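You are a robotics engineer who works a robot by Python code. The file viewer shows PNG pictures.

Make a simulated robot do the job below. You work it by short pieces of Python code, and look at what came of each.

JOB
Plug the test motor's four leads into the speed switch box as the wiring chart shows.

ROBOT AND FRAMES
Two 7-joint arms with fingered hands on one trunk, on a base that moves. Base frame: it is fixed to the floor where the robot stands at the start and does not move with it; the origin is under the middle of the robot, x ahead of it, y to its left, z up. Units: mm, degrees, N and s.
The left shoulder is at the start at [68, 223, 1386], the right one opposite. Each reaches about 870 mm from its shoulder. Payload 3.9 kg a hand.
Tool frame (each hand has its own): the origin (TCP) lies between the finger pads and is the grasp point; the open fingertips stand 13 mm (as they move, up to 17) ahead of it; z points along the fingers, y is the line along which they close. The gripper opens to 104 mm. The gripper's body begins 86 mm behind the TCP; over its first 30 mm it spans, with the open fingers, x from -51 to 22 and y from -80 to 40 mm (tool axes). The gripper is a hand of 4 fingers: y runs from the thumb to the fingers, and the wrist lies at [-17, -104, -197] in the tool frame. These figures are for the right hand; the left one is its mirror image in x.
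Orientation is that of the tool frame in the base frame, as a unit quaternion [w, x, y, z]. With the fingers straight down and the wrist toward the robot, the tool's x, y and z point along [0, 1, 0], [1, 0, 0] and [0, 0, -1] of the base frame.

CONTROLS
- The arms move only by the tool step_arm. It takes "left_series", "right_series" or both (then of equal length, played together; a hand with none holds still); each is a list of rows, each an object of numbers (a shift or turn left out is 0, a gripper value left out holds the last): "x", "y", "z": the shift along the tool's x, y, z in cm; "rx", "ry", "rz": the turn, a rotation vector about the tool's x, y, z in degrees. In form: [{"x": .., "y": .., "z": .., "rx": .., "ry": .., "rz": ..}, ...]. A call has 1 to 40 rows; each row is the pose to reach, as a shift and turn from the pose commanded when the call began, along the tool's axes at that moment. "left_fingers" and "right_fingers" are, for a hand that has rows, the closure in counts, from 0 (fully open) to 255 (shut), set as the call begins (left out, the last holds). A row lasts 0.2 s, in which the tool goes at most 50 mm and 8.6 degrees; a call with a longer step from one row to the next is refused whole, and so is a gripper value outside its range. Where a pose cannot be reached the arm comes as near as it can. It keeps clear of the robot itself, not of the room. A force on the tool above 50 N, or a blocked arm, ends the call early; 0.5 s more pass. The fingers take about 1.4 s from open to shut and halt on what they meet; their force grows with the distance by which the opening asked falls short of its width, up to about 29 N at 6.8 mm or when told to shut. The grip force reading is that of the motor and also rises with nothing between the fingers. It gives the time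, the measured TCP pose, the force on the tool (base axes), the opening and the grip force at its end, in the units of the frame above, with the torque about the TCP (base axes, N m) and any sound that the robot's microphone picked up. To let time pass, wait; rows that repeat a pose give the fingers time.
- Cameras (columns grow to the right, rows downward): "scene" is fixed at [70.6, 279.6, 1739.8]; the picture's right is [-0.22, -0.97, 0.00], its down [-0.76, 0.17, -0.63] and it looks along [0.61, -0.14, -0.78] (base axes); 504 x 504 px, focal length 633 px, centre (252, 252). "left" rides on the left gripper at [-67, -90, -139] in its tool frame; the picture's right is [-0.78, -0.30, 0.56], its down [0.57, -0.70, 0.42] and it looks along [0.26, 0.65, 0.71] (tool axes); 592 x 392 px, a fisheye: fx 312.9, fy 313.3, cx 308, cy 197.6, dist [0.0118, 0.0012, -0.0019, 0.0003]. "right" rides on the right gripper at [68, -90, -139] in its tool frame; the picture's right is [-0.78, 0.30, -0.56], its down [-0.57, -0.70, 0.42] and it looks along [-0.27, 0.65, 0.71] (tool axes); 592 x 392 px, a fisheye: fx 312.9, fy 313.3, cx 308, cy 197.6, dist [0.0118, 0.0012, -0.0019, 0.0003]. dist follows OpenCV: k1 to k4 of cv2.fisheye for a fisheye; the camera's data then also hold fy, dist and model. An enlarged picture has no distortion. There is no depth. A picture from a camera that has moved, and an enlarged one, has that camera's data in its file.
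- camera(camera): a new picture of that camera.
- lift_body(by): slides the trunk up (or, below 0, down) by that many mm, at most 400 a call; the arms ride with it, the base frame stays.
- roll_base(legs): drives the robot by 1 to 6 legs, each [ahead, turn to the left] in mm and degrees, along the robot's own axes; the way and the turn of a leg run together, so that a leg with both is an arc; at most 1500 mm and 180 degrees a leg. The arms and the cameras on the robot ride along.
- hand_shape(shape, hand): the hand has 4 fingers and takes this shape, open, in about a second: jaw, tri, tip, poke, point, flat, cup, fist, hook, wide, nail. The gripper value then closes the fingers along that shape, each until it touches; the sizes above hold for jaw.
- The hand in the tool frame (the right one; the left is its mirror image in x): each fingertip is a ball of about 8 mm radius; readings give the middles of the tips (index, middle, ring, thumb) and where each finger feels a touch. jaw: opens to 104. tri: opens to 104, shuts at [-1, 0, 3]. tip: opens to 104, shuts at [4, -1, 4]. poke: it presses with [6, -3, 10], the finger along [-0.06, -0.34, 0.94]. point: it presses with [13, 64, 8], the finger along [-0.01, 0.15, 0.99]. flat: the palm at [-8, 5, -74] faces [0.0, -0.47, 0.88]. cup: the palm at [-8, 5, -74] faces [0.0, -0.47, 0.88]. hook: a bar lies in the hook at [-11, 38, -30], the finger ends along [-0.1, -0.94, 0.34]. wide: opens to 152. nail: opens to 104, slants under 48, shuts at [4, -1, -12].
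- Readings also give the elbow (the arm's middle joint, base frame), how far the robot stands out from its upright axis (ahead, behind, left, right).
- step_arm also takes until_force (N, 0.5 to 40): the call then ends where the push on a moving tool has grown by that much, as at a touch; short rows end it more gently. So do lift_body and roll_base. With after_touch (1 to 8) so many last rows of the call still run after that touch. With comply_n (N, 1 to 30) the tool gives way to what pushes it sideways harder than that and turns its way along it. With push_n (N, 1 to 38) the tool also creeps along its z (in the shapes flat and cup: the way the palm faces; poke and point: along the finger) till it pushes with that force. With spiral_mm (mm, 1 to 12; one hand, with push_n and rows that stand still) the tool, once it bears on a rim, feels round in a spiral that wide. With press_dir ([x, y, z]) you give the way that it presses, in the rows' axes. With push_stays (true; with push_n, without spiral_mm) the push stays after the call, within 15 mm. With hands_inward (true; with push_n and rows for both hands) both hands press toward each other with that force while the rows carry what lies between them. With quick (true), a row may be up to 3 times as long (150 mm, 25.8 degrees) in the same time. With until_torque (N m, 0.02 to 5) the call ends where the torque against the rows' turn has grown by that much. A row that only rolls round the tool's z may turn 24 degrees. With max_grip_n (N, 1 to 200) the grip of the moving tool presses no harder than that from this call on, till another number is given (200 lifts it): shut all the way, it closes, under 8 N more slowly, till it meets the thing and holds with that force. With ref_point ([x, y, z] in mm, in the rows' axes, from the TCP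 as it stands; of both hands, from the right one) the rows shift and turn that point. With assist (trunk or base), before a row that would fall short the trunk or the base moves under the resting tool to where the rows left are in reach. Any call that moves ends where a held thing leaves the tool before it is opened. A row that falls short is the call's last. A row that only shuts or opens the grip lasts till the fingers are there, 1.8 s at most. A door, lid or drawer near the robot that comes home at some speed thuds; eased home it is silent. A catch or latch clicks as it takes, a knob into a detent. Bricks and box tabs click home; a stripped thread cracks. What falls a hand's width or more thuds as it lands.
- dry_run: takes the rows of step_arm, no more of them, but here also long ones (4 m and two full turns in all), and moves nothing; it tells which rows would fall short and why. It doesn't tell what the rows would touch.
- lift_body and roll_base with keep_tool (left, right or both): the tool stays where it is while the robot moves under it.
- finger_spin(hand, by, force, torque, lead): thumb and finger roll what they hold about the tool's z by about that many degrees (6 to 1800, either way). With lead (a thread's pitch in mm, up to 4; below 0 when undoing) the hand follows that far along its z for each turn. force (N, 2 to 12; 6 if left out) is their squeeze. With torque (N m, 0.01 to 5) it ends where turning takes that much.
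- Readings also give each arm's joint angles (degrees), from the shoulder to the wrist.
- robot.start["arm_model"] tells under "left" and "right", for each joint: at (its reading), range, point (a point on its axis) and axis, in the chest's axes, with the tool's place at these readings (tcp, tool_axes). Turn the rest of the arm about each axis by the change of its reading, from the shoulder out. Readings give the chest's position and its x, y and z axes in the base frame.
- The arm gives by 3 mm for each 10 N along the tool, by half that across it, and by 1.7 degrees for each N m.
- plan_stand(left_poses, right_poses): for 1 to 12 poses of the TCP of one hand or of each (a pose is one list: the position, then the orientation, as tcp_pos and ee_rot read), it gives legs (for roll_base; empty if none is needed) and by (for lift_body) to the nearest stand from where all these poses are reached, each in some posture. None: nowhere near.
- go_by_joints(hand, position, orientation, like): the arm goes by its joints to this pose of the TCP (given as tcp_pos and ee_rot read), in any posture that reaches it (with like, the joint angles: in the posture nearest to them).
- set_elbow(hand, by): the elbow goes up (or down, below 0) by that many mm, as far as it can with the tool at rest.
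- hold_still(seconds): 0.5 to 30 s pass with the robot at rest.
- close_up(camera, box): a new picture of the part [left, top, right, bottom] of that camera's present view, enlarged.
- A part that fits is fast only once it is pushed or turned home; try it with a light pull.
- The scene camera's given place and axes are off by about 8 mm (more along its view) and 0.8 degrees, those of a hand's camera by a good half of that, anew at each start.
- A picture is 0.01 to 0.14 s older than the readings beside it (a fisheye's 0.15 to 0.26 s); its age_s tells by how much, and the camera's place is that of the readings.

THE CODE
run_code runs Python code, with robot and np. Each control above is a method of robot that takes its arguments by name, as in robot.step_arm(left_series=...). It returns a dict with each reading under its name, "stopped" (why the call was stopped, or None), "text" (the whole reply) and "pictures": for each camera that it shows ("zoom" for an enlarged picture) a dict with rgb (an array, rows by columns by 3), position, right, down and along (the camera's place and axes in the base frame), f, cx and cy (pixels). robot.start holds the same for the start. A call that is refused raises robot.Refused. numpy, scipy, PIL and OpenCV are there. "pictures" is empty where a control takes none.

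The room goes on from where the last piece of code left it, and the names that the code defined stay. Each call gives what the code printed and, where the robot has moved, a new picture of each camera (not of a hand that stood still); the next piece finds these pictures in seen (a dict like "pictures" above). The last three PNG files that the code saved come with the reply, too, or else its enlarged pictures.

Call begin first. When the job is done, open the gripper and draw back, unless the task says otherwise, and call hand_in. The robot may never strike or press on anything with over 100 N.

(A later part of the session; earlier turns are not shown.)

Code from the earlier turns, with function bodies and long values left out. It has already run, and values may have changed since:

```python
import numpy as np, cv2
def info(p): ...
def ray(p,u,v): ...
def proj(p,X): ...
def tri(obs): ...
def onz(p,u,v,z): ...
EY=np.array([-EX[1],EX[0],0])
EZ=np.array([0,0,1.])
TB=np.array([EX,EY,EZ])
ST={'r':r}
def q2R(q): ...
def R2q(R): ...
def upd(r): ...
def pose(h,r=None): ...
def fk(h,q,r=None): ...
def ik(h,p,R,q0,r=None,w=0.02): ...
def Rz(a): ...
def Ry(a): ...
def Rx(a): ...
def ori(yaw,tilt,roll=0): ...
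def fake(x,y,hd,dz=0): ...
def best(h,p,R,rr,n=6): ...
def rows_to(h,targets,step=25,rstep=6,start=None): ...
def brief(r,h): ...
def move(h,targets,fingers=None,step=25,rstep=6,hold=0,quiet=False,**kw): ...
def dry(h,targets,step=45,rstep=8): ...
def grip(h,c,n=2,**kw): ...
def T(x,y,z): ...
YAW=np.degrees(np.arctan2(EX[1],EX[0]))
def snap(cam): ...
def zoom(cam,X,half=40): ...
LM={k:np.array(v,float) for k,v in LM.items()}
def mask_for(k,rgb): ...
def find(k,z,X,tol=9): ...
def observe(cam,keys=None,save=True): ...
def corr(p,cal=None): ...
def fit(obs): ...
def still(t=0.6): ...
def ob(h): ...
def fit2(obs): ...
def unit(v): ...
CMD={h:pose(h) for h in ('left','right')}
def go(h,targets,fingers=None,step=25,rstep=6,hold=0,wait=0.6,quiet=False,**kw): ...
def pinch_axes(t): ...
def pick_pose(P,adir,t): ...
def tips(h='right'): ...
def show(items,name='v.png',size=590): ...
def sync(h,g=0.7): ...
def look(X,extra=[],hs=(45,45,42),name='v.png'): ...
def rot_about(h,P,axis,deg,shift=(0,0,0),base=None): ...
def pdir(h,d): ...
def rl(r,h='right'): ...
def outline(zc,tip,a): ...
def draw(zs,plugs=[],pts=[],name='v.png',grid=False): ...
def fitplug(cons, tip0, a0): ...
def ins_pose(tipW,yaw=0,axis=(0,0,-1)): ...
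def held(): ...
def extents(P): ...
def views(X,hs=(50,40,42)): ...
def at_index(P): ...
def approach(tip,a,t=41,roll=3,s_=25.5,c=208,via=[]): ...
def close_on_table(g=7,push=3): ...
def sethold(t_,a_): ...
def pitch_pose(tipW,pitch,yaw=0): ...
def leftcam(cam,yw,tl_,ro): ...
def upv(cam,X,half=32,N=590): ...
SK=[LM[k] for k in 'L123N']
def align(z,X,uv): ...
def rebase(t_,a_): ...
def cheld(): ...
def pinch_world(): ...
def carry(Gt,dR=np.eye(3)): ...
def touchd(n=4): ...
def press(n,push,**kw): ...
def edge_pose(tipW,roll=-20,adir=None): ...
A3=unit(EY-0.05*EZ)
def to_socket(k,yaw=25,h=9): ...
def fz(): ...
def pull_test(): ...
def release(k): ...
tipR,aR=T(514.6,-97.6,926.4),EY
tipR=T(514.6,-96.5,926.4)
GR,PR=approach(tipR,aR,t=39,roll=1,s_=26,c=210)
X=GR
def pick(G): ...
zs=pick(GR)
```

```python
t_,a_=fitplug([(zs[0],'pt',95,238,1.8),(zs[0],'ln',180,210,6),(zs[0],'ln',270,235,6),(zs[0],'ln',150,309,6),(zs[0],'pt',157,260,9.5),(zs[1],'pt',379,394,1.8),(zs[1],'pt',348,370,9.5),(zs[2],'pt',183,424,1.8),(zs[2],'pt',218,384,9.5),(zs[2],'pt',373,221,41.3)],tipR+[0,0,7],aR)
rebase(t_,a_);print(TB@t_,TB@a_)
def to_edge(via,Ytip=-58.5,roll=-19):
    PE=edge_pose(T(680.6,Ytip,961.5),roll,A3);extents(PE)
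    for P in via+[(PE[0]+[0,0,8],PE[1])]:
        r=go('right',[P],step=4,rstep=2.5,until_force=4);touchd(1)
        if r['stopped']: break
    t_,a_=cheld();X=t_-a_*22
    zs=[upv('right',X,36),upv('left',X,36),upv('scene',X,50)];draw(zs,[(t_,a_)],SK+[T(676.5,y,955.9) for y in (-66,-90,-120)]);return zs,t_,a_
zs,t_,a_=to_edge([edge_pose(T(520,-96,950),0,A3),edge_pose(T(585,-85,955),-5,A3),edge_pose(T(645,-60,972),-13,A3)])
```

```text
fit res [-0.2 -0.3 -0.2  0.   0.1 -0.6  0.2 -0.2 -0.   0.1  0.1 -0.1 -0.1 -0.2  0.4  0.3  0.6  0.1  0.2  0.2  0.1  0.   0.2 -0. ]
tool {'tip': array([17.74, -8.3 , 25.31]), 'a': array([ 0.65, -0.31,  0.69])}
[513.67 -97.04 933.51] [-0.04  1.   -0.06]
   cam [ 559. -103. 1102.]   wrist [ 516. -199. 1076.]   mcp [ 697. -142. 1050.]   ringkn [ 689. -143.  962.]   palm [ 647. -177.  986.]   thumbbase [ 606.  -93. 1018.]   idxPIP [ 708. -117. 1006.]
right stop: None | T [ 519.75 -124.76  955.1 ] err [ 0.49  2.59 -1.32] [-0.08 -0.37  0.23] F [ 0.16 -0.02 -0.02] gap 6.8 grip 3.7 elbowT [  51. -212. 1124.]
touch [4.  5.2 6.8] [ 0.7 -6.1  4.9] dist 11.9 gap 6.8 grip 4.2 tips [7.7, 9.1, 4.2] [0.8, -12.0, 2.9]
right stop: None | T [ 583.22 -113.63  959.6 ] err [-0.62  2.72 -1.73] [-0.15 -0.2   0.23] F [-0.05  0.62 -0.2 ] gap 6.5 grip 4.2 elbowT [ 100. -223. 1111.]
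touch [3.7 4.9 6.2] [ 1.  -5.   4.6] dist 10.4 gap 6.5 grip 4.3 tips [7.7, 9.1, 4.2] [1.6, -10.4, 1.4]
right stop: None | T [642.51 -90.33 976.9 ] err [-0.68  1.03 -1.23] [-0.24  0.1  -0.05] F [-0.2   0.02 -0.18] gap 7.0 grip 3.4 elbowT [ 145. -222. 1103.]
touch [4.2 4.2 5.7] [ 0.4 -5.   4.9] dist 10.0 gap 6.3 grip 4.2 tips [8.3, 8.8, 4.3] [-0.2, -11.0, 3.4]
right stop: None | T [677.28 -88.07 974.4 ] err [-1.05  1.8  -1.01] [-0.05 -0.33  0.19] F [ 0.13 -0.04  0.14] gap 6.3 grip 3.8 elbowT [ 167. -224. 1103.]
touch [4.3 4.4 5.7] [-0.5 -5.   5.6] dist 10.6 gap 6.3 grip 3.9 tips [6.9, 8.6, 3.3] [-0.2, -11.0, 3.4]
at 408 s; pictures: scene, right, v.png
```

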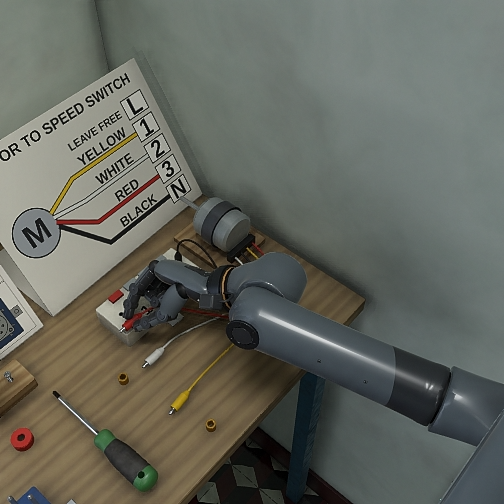

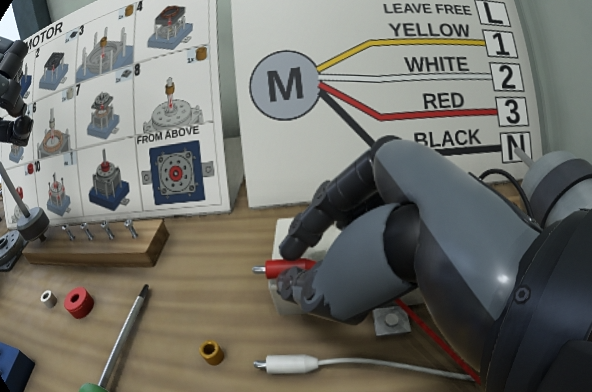

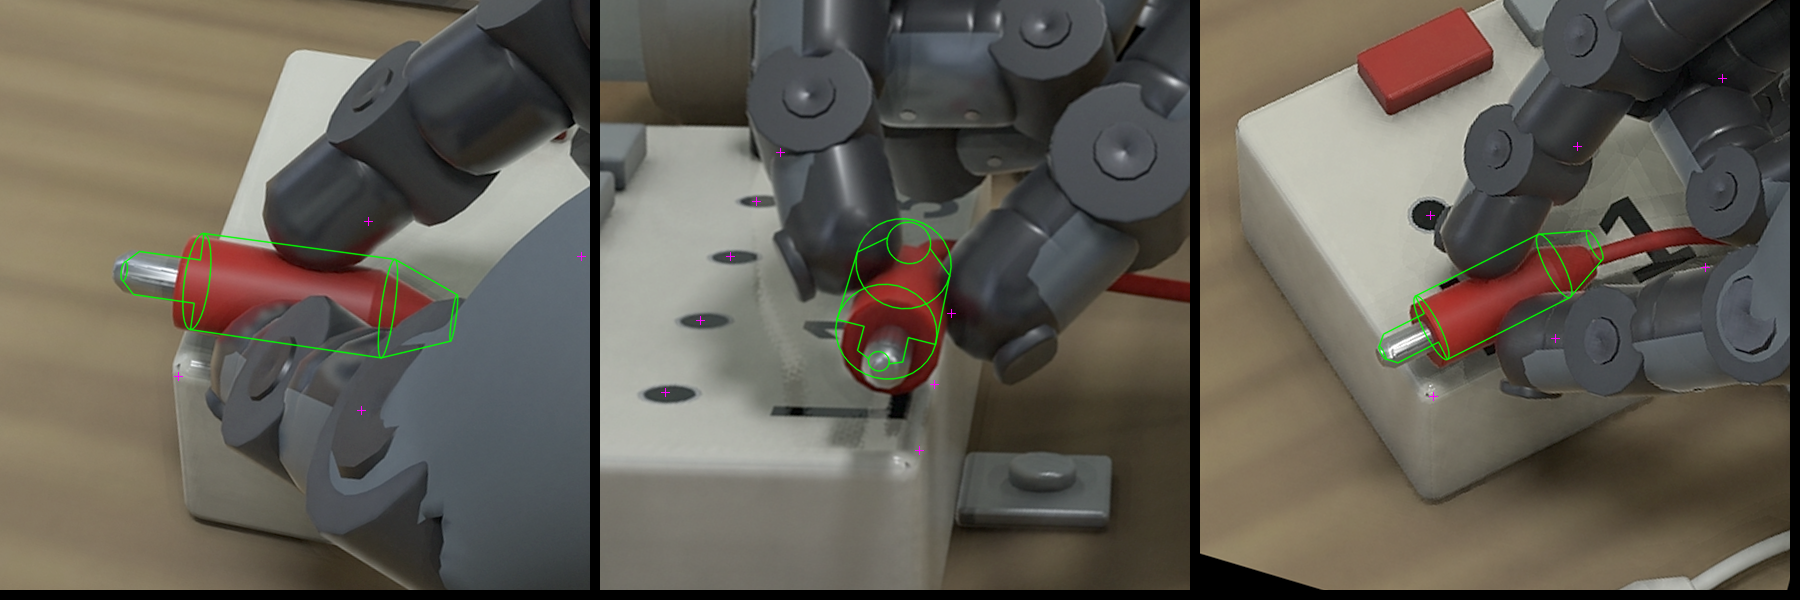

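```python
align(zs[1],LM['L'],(69,394))
t_,a_=fitplug([(zs[0],'pt',128,272,1.8),(zs[0],'ln',195,235,6),(zs[0],'ln',275,250,6),(zs[0],'ln',182,329,6),(zs[0],'pt',186,282,9.5),(zs[1],'pt',285,365,1.8),(zs[1],'pt',290,346,9.5),(zs[2],'pt',195,354,1.8),(zs[2],'pt',397,253,41.3)],t_,a_)
print(TB@t_,TB@a_,TB@(t_-27*a_));rebase(t_,a_)
def rest_on_edge(Ytip=-58.5,roll=-19):
    PE=edge_pose(T(680.5,Ytip,961),roll,A3)
    go('right',[(PE[0]+[0,0,3],PE[1])],step=1.5,rstep=1.5,until_force=2)
    z0=CMD['right'][0][2];cp=CMD['right'][0].copy()
    # fixed small steps, so that the commanded pose stays known
    for dz in np.arange(2.2,-3.1,-0.8):
        go('right',[(PE[0]+[0,0,dz],PE[1])],wait=0,quiet=True);f=fz();print(round(dz,1),f)
        if f[2]>1.0: break
    X=T(680,Ytip-22,963)
    zs=[upv('right',X,36),upv('left',X,30),upv('scene',X,50)];draw(zs,[],SK+list(tips()[[0,3]]));return zs
zs=rest_on_edge()
```

```text
fit res [ 0.1 -0.5 -0.4  0.2 -0.1 -0.5  0.2 -0.5 -0.3  0.1  0.   0.1 -0.1 -0.4  0.8  0.1  1.2  0.2 -0.2  0.5 -0.1]
[680.54 -57.75 968.82] [ 0.04  1.   -0.07] [679.42 -84.65 970.84]
tool {'tip': array([17.77, -8.68, 26.25]), 'a': array([ 0.64, -0.28,  0.72])}
right stop: None | T [680.67 -89.71 969.5 ] err [ 1.04  1.13 -0.29] [-0.09 -0.17  0.23] F [-0.19  0.45 -0.06] gap 6.3 grip 4.7 elbowT [ 177. -243. 1109.]
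2.2 [-0.53 -0.44  0.02]
1.4 [ 0.   -0.44 -0.01]
0.6 [0.01 0.06 1.33]
at 414 s; pictures: scene, right, v.png
```

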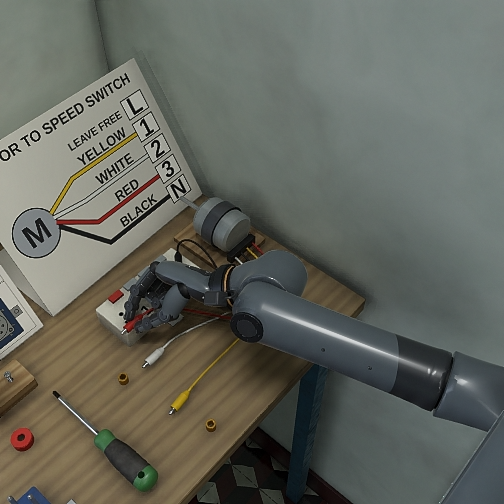

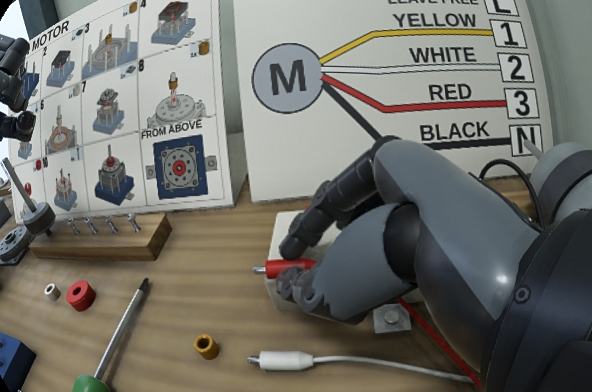

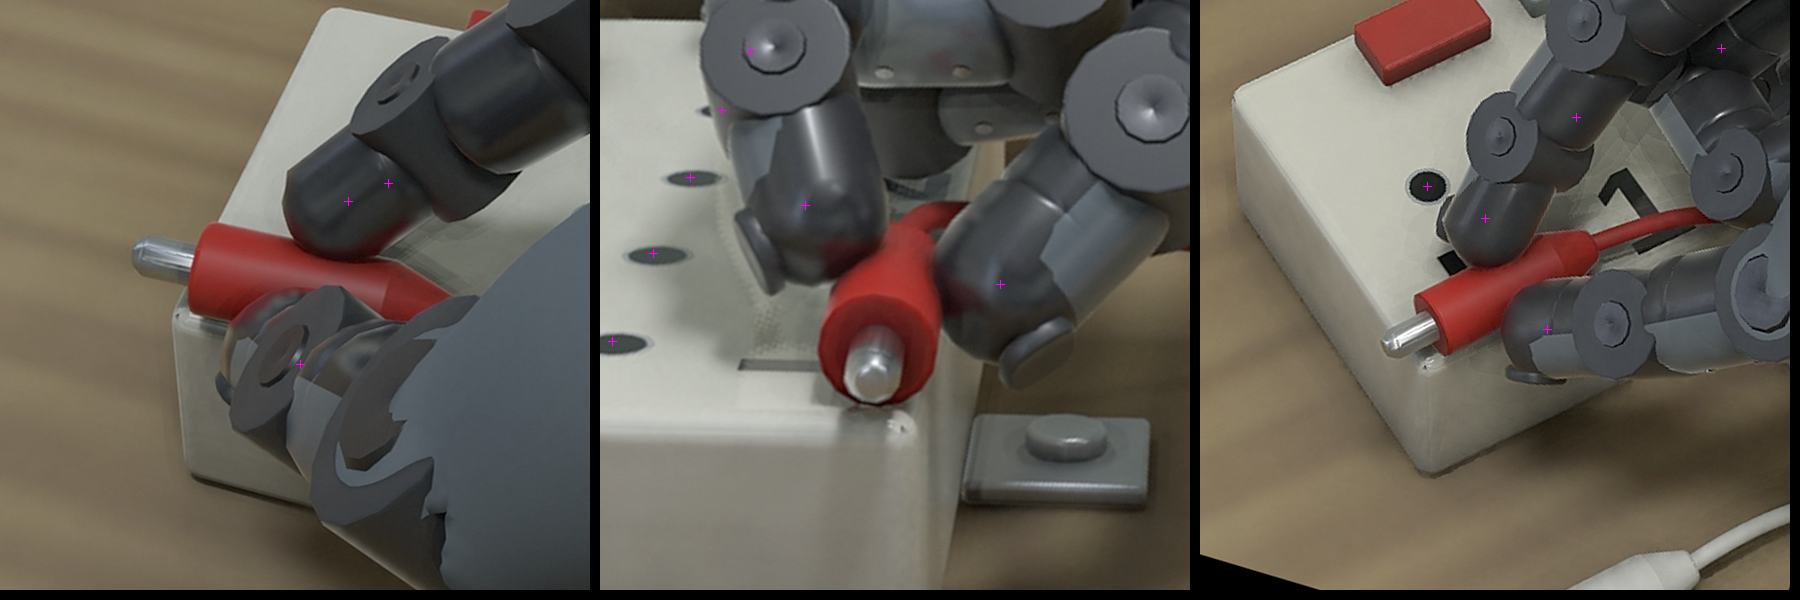

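```python
def sink(dz=5.0,dx=0.8,dy=-1.0,Ytip=-58.5):
    grip('right',225,n=2)
    GE=T(680.5,Ytip-27,961.9)
    P=rot_about('right',GE,EY,2,T(dx,dy,-dz))
    r=go('right',[P],step=0.9,rstep=0.7,until_force=2.5);rl(ST['r'])
    X=T(680,Ytip-22,963)
    zs=[upv('right',X,36),upv('left',X,30),upv('scene',X,50)];draw(zs,[],list(tips()[[0,3]])+[GE],name='b.png');print((TB@tips().T).T)
    return zs
zs=sink()
```

```text
right c 225 gap 11.9 grip 0.1 tips [[8.2, 13.2, 4.0], [-11.3, -4.1, -46.5], [-29.1, -6.7, -54.1], [-0.2, -14.7, 3.2]] F [-0.7, -0.5, -0.8] None
right stop: stopped in row 6 (right hand): the force on the tool changed by as much as was asked; the commanded pose now lies on the row's line, as far along as the tool got | T [679.43 -90.03 962.2 ] err [-1.19  1.8  -0.22] [-0.14 -0.56  0.19] F [0.21 0.49 0.68] gap 12.4 grip 0.3 elbowT [ 178. -242. 1108.]
{'ft_force': [0.1, -0.2, 0.8], 'mean force': [-0.12, 0.52, 0.68], 'wrist_torque': [-0.02, 0.01, -0.01], 'finger_gap': 12.4, 'grip_force': 0.3, 'fingertips': [[8.2, 13.2, 4.0], [-11.3, -3.3, -45.8], [-30.5, -5.8, -54.0], [-0.2, -14.7, 3.2]], 'touch': [None, None, [-38.2, 24.7, -28.3], None]} None
[[ 694.02  -85.26  966.85]
 [ 662.81 -128.11  984.78]
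 [ 656.15 -146.1   976.16]
 [ 666.19  -84.06  958.29]]
at 418 s; pictures: scene, right, b.png
```

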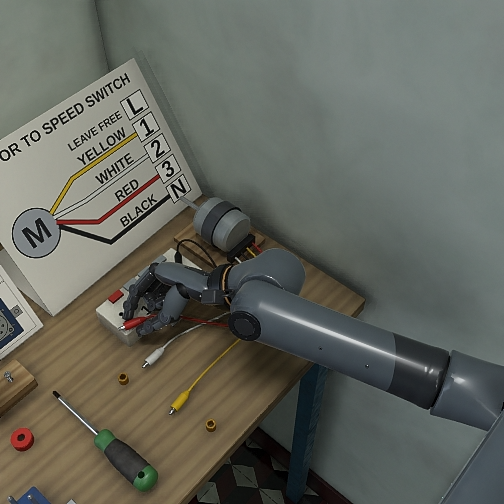

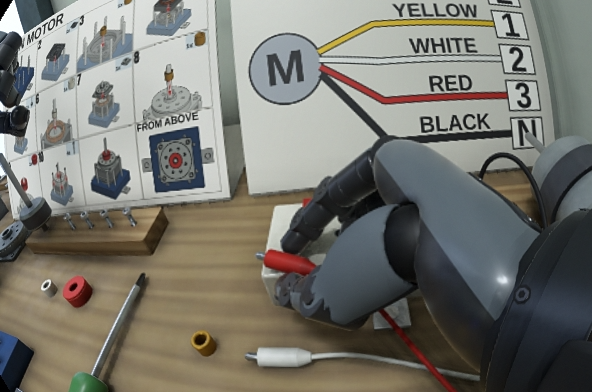

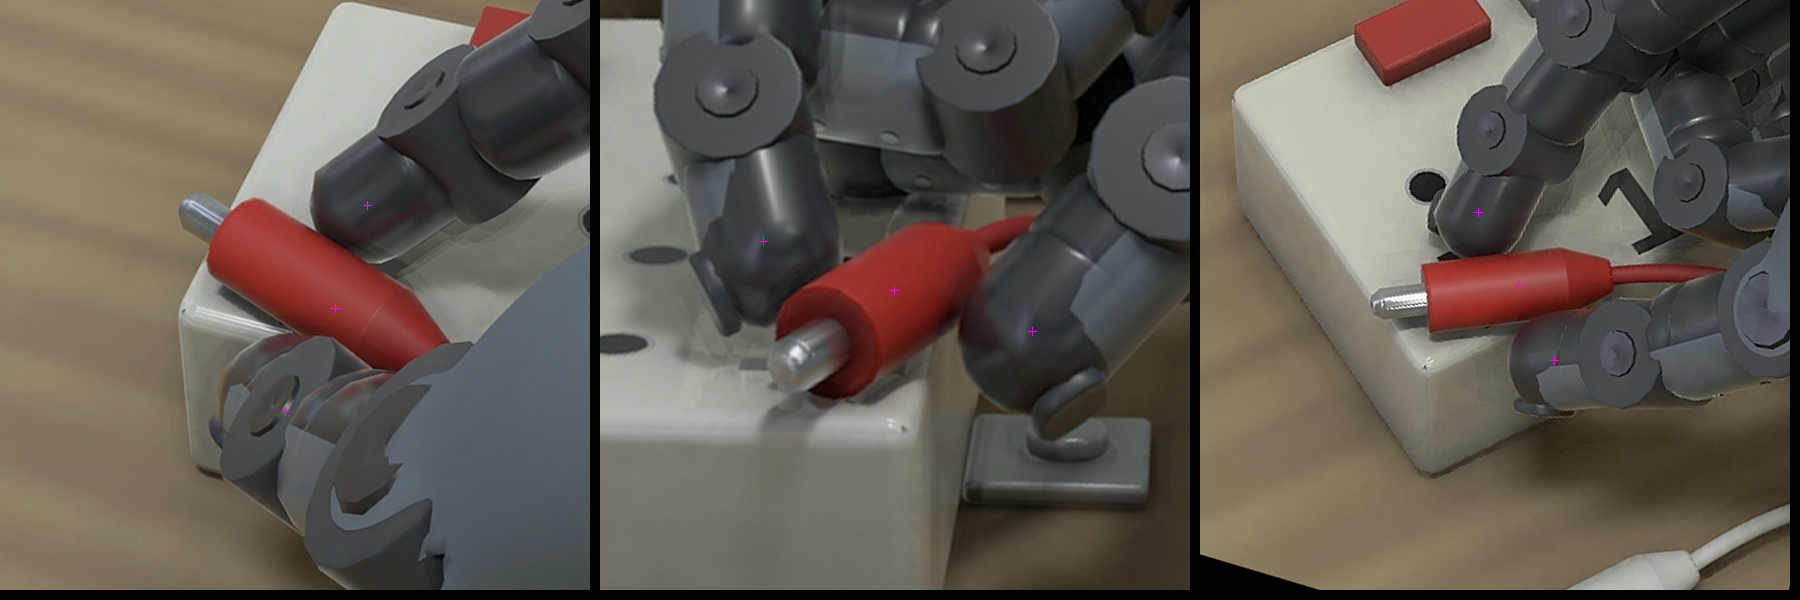

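```python
align(zs[1],LM['L'],(18,344))
t_,a_=fitplug([(zs[0],'pt',193,209,1.8),(zs[0],'ln',262,199,6),(zs[0],'ln',405,287,6),(zs[0],'ln',215,281,6),(zs[1],'pt',197,362,1.8),(zs[1],'pt',226,345,9.5),(zs[2],'pt',182,303,1.8),(zs[2],'pt',409,273,41.3)],T(688,-60,962),EY)
print(TB@t_,TB@a_,TB@(t_-26.5*a_));yw=np.degrees(np.arctan2(-(TB@a_)[0],(TB@a_)[1]));print('yaw',yw)
Gm=tips()[[0,3]].mean(0);Gt=t_-26.5*a_
P=rot_about('right',Gm,EZ,max(yw+4,-16),T(*np.clip((TB@(Gt-Gm))[:2]+[-0.3,0],-1.5,1.5),0.2))
go('right',[P],step=1,rstep=1.5,until_force=3);rl(ST['r'])
X=T(680,-81,963)
zs=[upv('right',X,36),upv('left',X,30),upv('scene',X,50)];draw(zs,[],list(tips()[[0,3]])+[Gt],name='a.png');print((TB@tips().T).T)
```

```text
fit res [-0.3 -0.5 -0.6  0.5  0.4 -0.5  0.5  0.3  0.4  0.2 -0.   0.5  0.4  0.3  0.3  0.2  0.3  0.2]
[689.82 -61.75 962.37] [0.31 0.95 0.07] [681.52 -86.84 960.43]
yaw -18.308429325817574
right stop: None | T [678.7  -90.86 961.8 ] err [-0.54  0.34 -0.6 ] [-0.42  0.62 -0.17] F [-0.6   0.63  2.27] gap 12.3 grip 0.1 elbowT [ 154. -191. 1097.]
{'ft_force': [-0.9, 0.9, 2.3], 'mean force': [-0.86, 0.15, 2.27], 'wrist_torque': [-0.1, -0.07, -0.01], 'finger_gap': 12.3, 'grip_force': 0.1, 'fingertips': [[8.2, 13.2, 4.0], [-11.3, -3.3, -45.8], [-30.4, -7.5, -54.1], [-0.2, -14.7, 3.2]], 'touch': [None, None, [-38.0, 24.7, -28.6], None]} None
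[[ 694.07  -89.85  966.28]
 [ 653.33 -123.41  984.9 ]
 [ 640.82 -138.37  976.48]
 [ 667.33  -81.79  957.95]]
at 421 s; pictures: scene, right, a.png
```

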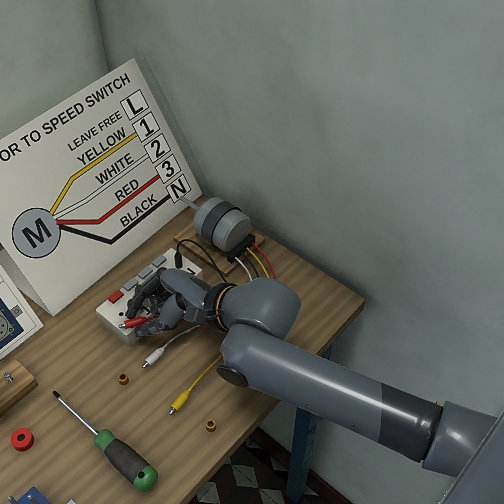

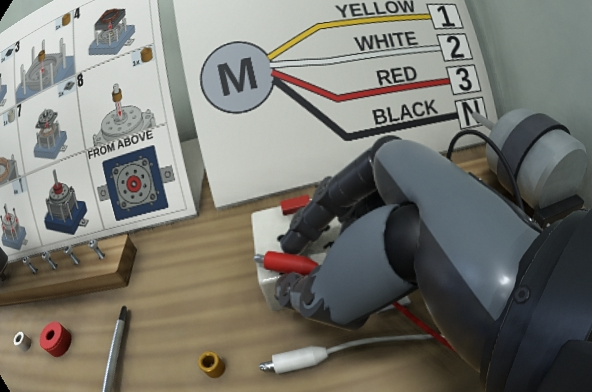

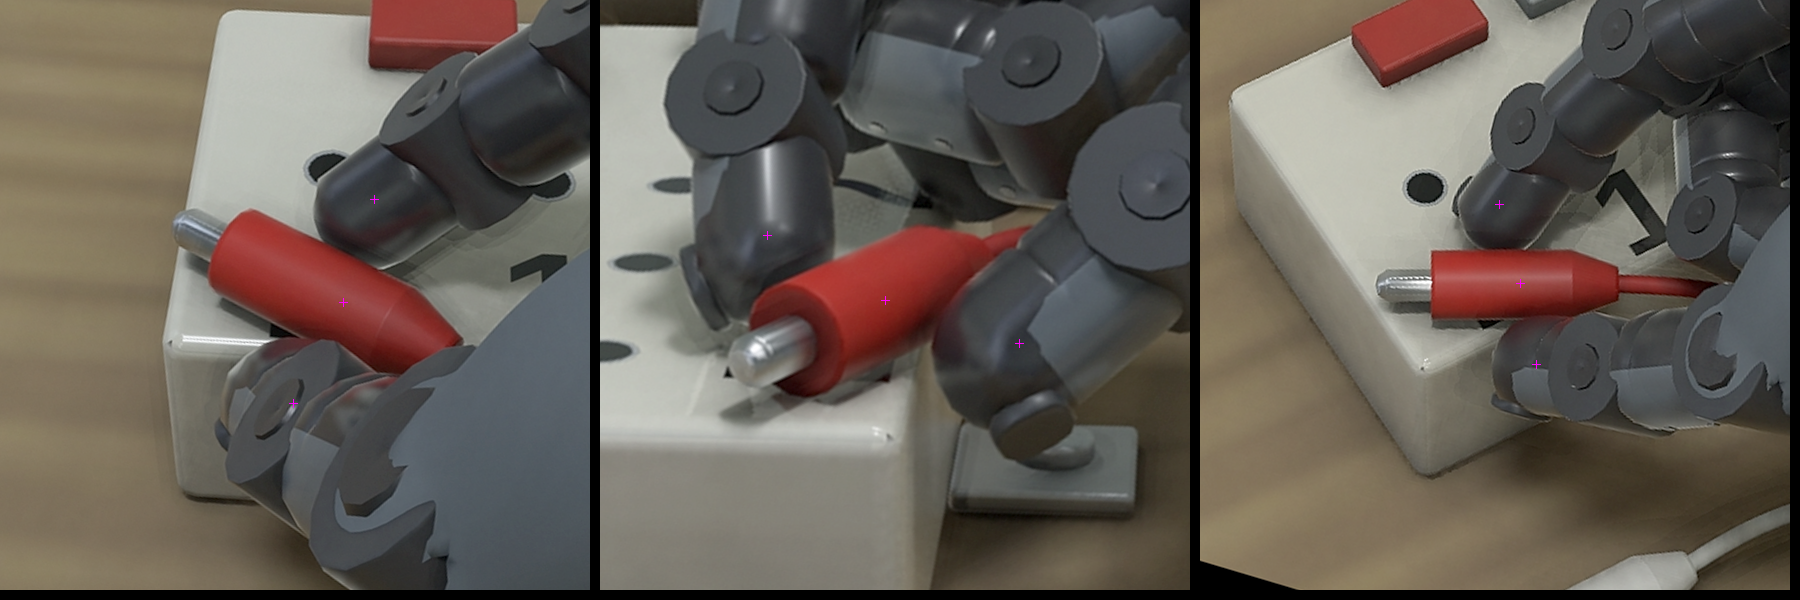

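```python
def regrip(up=0.0):
    p,R=CMD['right']
    if up: go('right',[(p+[0,0,up],R)],quiet=True,wait=0)
    r=grip('right',255,n=6,max_grip_n=9);touchd(2)
    p,R=CMD['right']
    r=go('right',[(p+T(0,0,4),R)],step=1.5);m=touchd(3)
    return m
m=regrip(0.6)
if m is not None and np.linalg.norm(m[0]-m[1])>11.2:
    for g in (16,25):
        r=upd(robot.step_arm(right_series=[dict(x=0)]*4,right_fingers=255,max_grip_n=g));print(g,r['stopped']);touchd(2)
X=T(680,-81,966)
zs=[upv('right',X,36),upv('left',X,30),upv('scene',X,50)];draw(zs,[],SK,name='b.png')
```

```text
right c 255 gap 7.8 grip 9.3 tips [[7.8, 10.4, 4.6], [-10.5, -3.0, -53.2], [-30.0, -7.1, -61.0], [-1.6, -12.1, 2.2]] F [-0.1, 0.3, 0.7] None
touch [5.8 5.  3.6] [ 1.45 -5.4   1.7 ] dist 11.4 gap 7.8 grip 8.8 tips [7.8, 10.4, 4.6] [-1.6, -12.1, 2.2]
right stop: None | T [680.14 -91.43 964.8 ] err [ 0.9  -0.23 -2.2 ] [-0.12  0.42 -0.15] F [ 0.03  0.24 -0.17] gap 8.3 grip 9.3 elbowT [ 163. -211. 1101.]
touch [6.03 4.77 4.33] [ 2.   -5.7   2.07] dist 11.4 gap 8.3 grip 9.1 tips [7.8, 10.4, 4.6] [0.5, -11.9, 1.9]
16 None
touch [5.75 4.6  4.35] [ 0.6 -5.8  1.8] dist 11.9 gap 7.0 grip 16.0 tips [8.2, 9.1, 4.1] [-1.6, -11.6, 2.3]
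25 None
touch [4.45 2.95 2.35] [-4.95 -4.95  0.95] dist 12.4 gap 4.8 grip 25.4 tips [7.8, 6.2, 3.3] [-8.7, -7.8, 1.0]
at 431 s; pictures: scene, right, b.png
```

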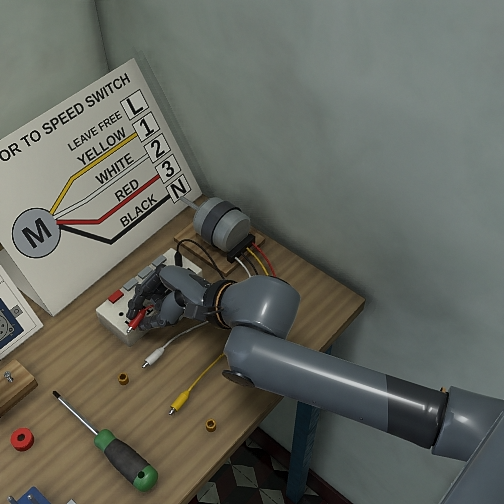

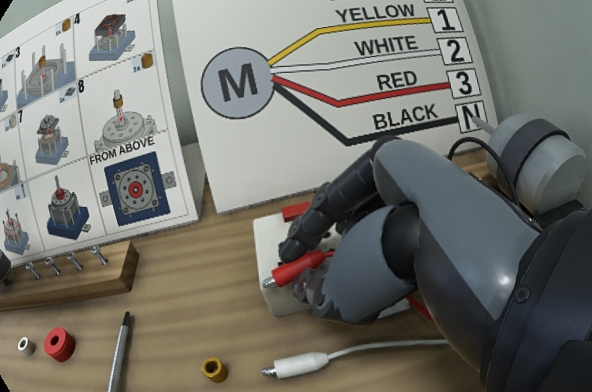

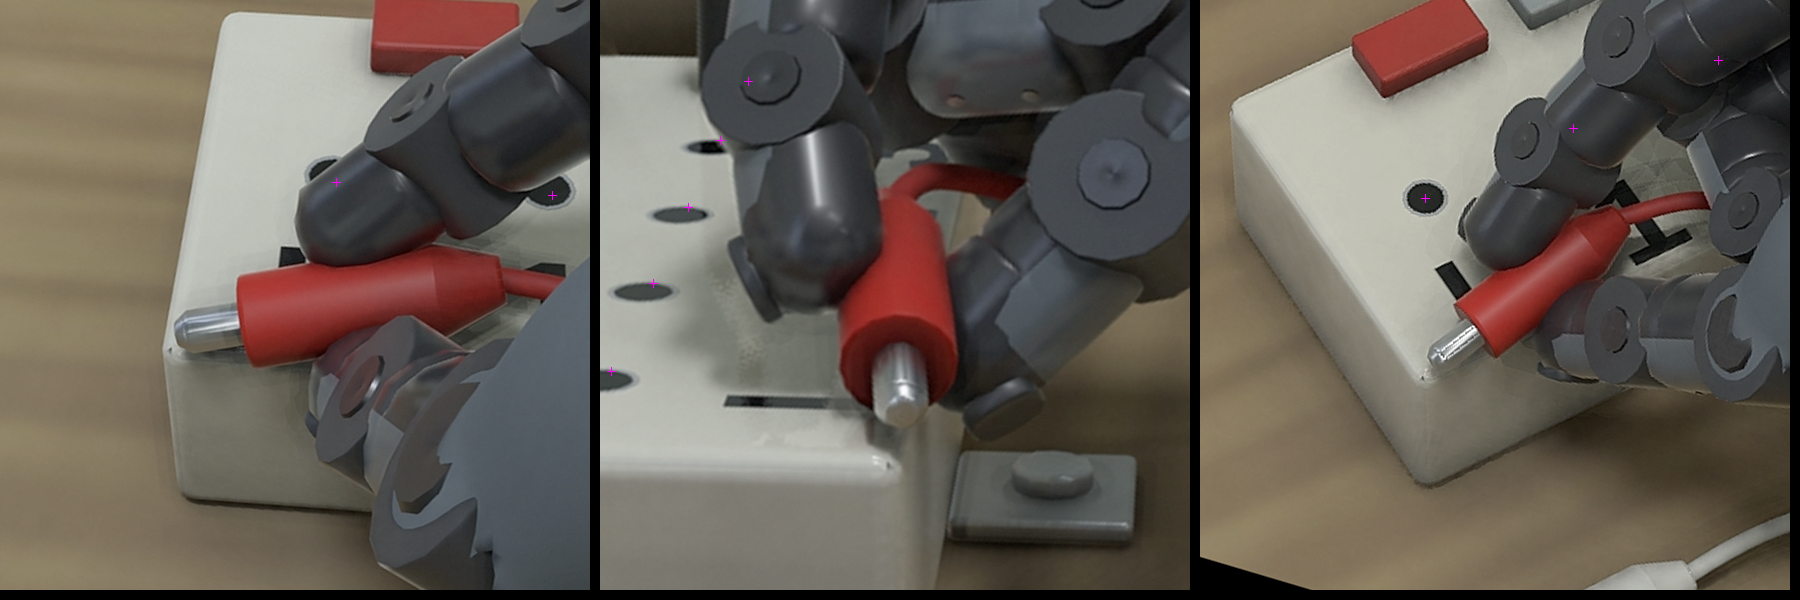

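```python
r=upd(robot.step_arm(right_series=[dict(x=0)]*4,right_fingers=255,max_grip_n=11));touchd(4)
zs=[upv('right',X,36),upv('left',X,30),upv('scene',X,50)];draw(zs,[],SK,name='b.png')
```

```text
touch [3.8  2.92 4.28] [-3.28 -6.4   3.03] dist 11.8 gap 0.2 grip 11.5 tips [7.3, 5.7, 4.0] [-7.1, -11.2, 3.3]
at 434 s; pictures: scene, right, b.png
```

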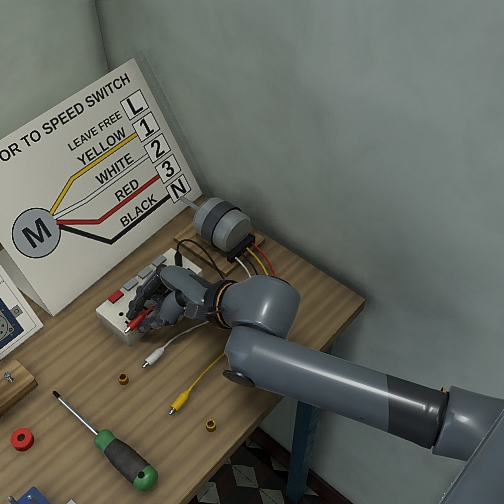

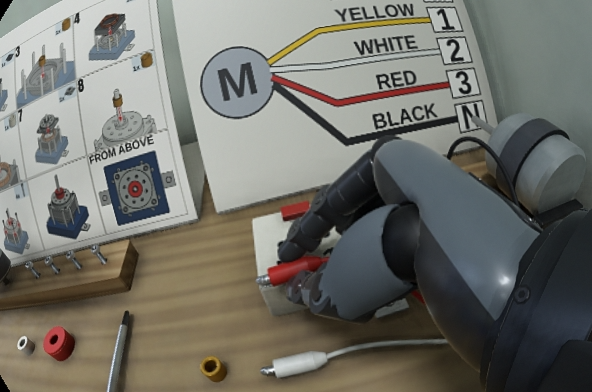

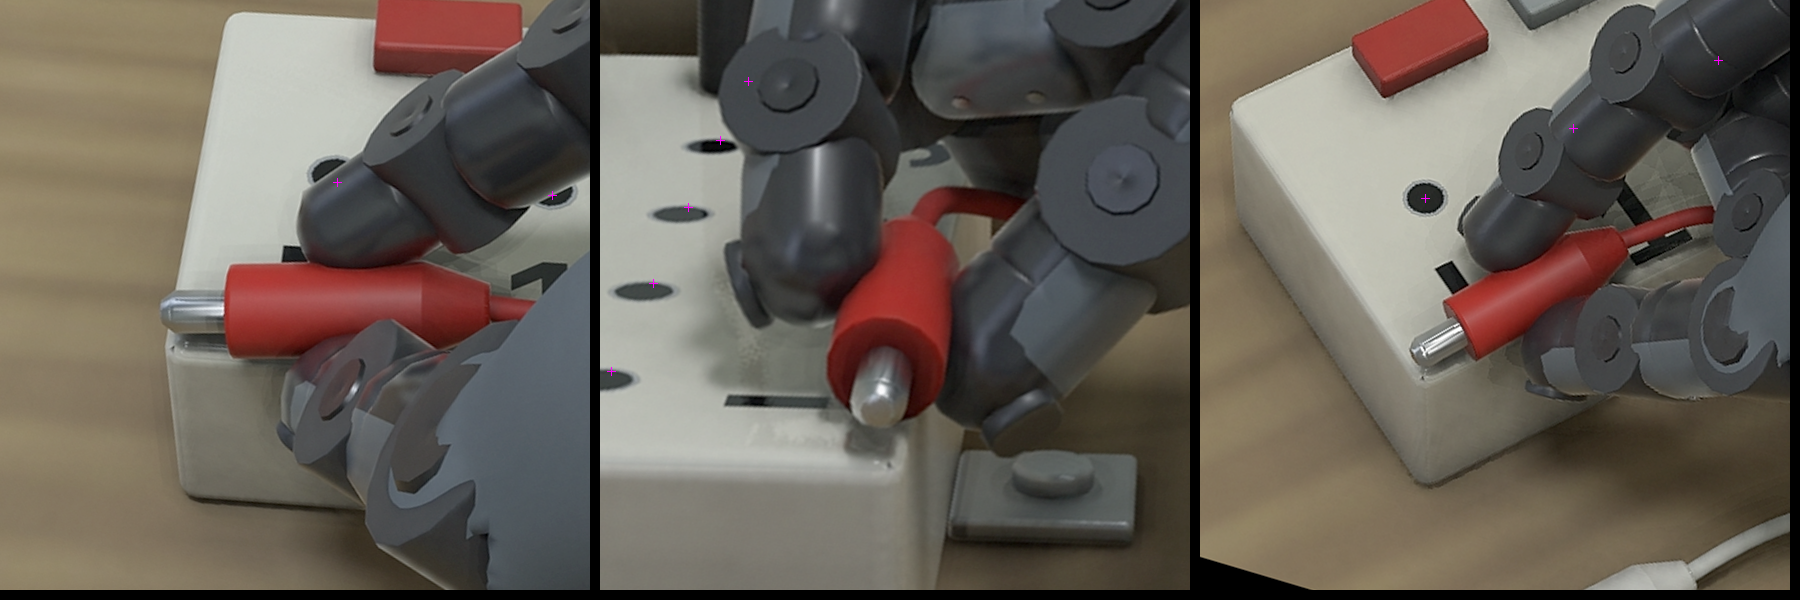

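```python
p,R=CMD['right']
for dz in (-1.2,-2.0,-2.8,-3.6):
    go('right',[(p+T(0.5,0,dz),R)],wait=0,quiet=True);f=fz();print(dz,f)
    if f[2]>1.0: break
grip('right',226,n=2);rl(still())
X=T(680,-81,963)
zs=[upv('right',X,36),upv('left',X,30),upv('scene',X,50)];draw(zs,[],list(tips()[[0,3]]),name='a.png');print((TB@tips().T).T)
```

```text
-1.2 [-0.52 -0.37  1.39]
right c 226 gap 11.7 grip 0.0 tips [[8.0, 12.9, 4.6], [-11.9, -4.1, -45.8], [-29.7, -6.8, -54.8], [-0.3, -15.2, 3.4]] F [0.0, -0.5, 0.0] None
{'ft_force': [0.6, -0.1, -0.1], 'mean force': [0.17, 0.3, 0.16], 'wrist_torque': [0.02, 0.03, 0.0], 'finger_gap': 11.6, 'grip_force': 0.1, 'fingertips': [[8.0, 12.9, 4.6], [-11.9, -4.1, -45.8], [-29.7, -6.8, -54.8], [-0.3, -15.2, 3.4]]} None
[[ 695.91  -90.27  969.32]
 [ 654.37 -124.31  987.78]
 [ 643.24 -139.58  980.84]
 [ 668.85  -82.26  961.32]]
at 438 s; pictures: scene, right, a.png
```

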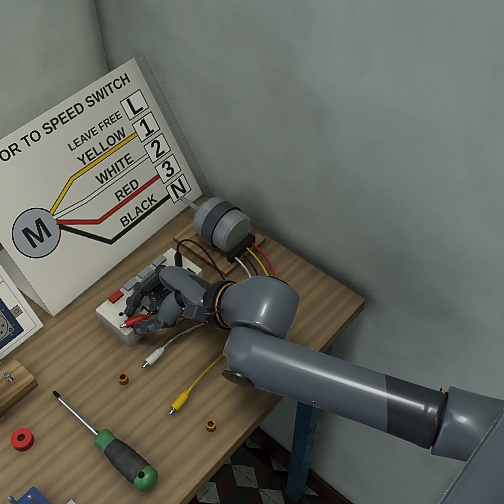

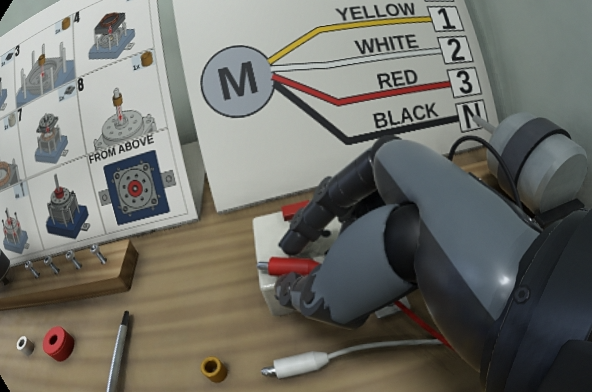

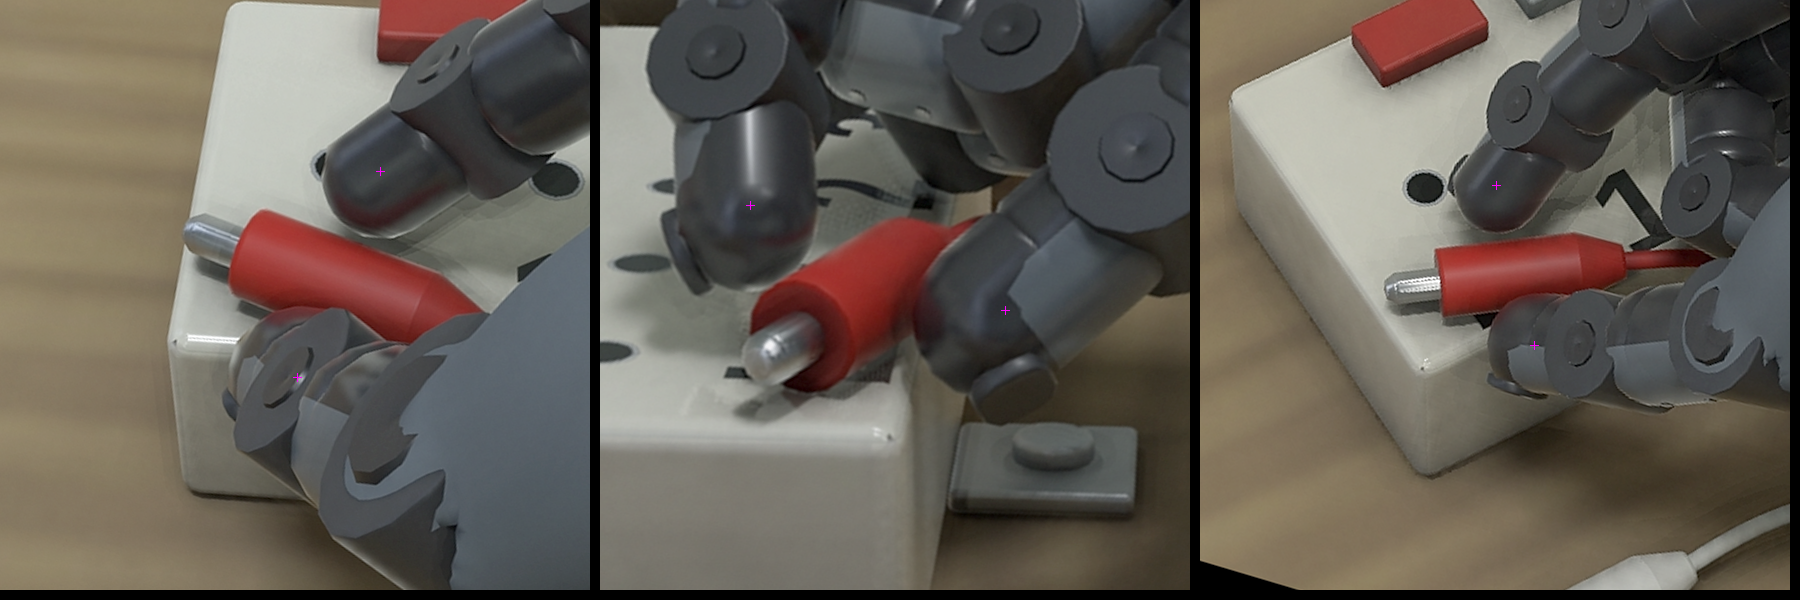

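```python
p,R=CMD['right']
go('right',[(p+T(-0.5,-1.2,-2.2),R)],step=0.8);rl(ST['r']);print((TB@tips().T).T[[0,3]])
m=regrip()
r=upd(robot.step_arm(right_series=[dict(x=0)]*4,right_fingers=255,max_grip_n=13));touchd(3)
X=T(682,-83,966)
zs=[upv('right',X,36),upv('left',X,30),upv('scene',X,50)];draw(zs,[],SK,name='b.png')
```

```text
right stop: None | T [679.04 -92.24 962.  ] err [-0.19  0.16 -1.6 ] [-0.14  0.52 -0.12] F [-0.07 -0.23 -0.02] gap 11.6 grip 0.0 elbowT [ 158. -215. 1103.]
{'ft_force': [-0.3, 0.3, 0.4], 'mean force': [0.08, -0.23, -0.02], 'wrist_torque': [0.0, -0.02, 0.02], 'finger_gap': 11.6, 'grip_force': 0.0, 'fingertips': [[8.0, 12.9, 4.6], [-11.9, -4.1, -45.8], [-29.7, -6.8, -54.8], [-0.3, -15.2, 3.4]]} None
[[694.35 -90.86 965.92]
 [667.3  -82.85 957.92]]
right c 255 gap 7.0 grip 8.8 tips [[7.5, 9.9, 3.5], [-11.8, -3.1, -57.3], [-30.3, -5.1, -63.8], [-1.2, -12.0, 2.6]] F [0.1, 0.6, 0.1] None
touch [6.1  5.05 3.85] [ 0.5  -6.1   3.05] dist 12.5 gap 7.0 grip 9.0 tips [7.5, 9.9, 3.5] [-1.2, -12.0, 2.6]
right stop: None | T [679.45 -93.03 965.8 ] err [ 0.21 -0.63 -1.8 ] [-0.14  0.52 -0.12] F [-0.04 -0.09 -0.17] gap 5.3 grip 8.4 elbowT [ 158. -215. 1103.]
touch [5.33 5.1  4.97] [ 1.17 -5.77  3.73] dist 11.7 gap 3.7 grip 8.9 tips [8.5, 10.8, 5.1] [-1.4, -12.4, 2.8]
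touch [5.07 5.07 5.13] [ 0.73 -6.    2.9 ] dist 12.1 gap 6.5 grip 12.7 tips [8.1, 9.0, 3.6] [0.6, -12.1, 1.7]
at 448 s; pictures: scene, right, b.png
```

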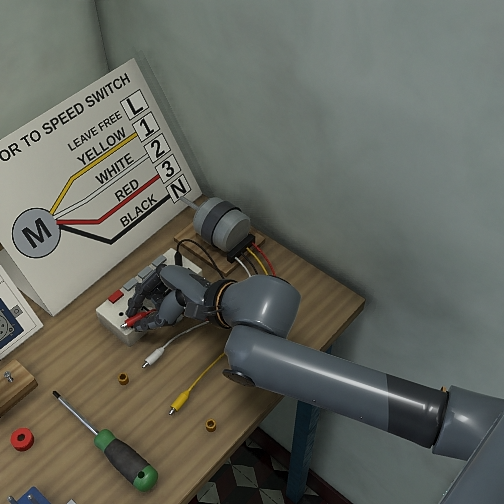

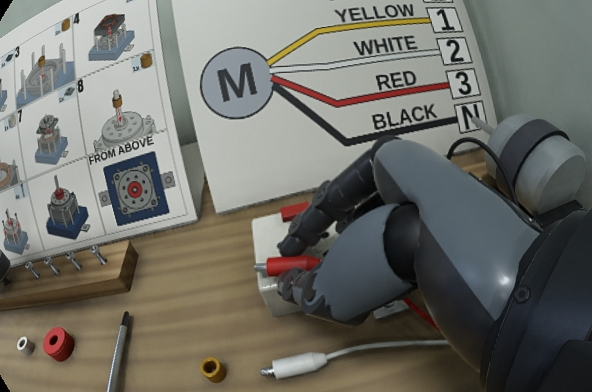

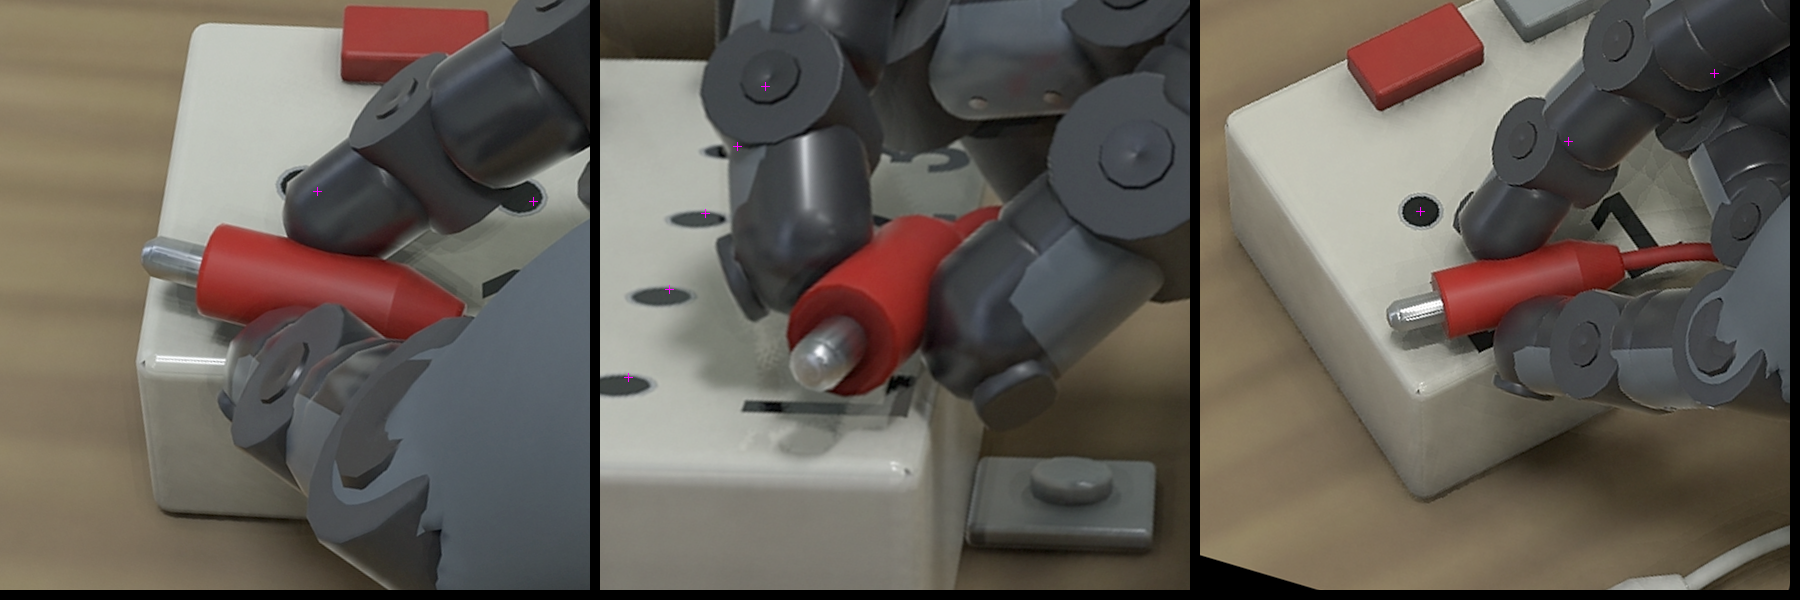

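```python
align(zs[1],LM['1'],(61,296));align(zs[0],LM['1'],(522,197))
t_,a_=fitplug([(zs[0],'pt',156,258,1.8),(zs[0],'ln',225,225,6),(zs[0],'ln',390,261,6),(zs[0],'ln',205,315,6),(zs[0],'pt',210,271,9.5),(zs[1],'pt',216,364,1.8),(zs[1],'pt',242,340,9.5),(zs[2],'pt',199,317,1.8),(zs[2],'pt',421,262,41.3)],T(686,-62,966),EY)
print(TB@t_,TB@a_);rebase(t_,a_)
to_socket('3')
t_,a_=cheld();X=LM['3']+[0,0,20]
zs=[upv('right',X,36),upv('left',X,36)];draw(zs,[(t_,a_)],SK)
```

```text
fit res [ 0.1 -0.1 -0.  -0.1  0.  -0.5  0.3 -0.4 -0.  -0.  -0.  -0.  -0.1 -0.2  0.2  0.   0.7  0.1  0.   0.2  0. ]
[687.92 -64.89 964.58] [ 0.26  0.96 -0.04]
tool {'tip': array([17.57, -6.47, 22.15]), 'a': array([ 0.65, -0.26,  0.72])}
right stop: None | T [676.33 -92.71 985.8 ] err [ 1.09 -0.31 -1.8 ] [-0.14  0.52 -0.12] F [-0.15  0.01  0.24] gap 6.5 grip 12.5 elbowT [ 154. -222. 1103.]
right stop: None | T [ 666.52 -122.78 1000.3 ] err [ 0.43 -0.01  0.41] [0.22 0.55 0.11] F [-0.06  0.66  0.01] gap 6.6 grip 13.5 elbowT [ 249. -268. 1133.]
right stop: None | T [ 670.85 -137.43 1003.9 ] err [ 0.09 -0.37 -0.03] [-0.29  0.55  0.12] F [ 0.29 -0.    0.14] gap 6.6 grip 12.9 elbowT [ 273. -288. 1147.]
right stop: None | T [ 709.12 -172.47  994.  ] err [ 0.3  -0.29  0.19] [0.1  0.5  0.02] F [-0.26  0.37 -0.17] gap 6.6 grip 13.2 elbowT [ 284. -304. 1164.]
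touch [5.05 4.85 4.75] [ 0.95 -5.95  3.1 ] dist 11.7 gap 6.6 grip 13.1 tips [8.1, 9.0, 3.6] [0.6, -12.1, 1.7]
at 463 s; pictures: scene, right, v.png
```

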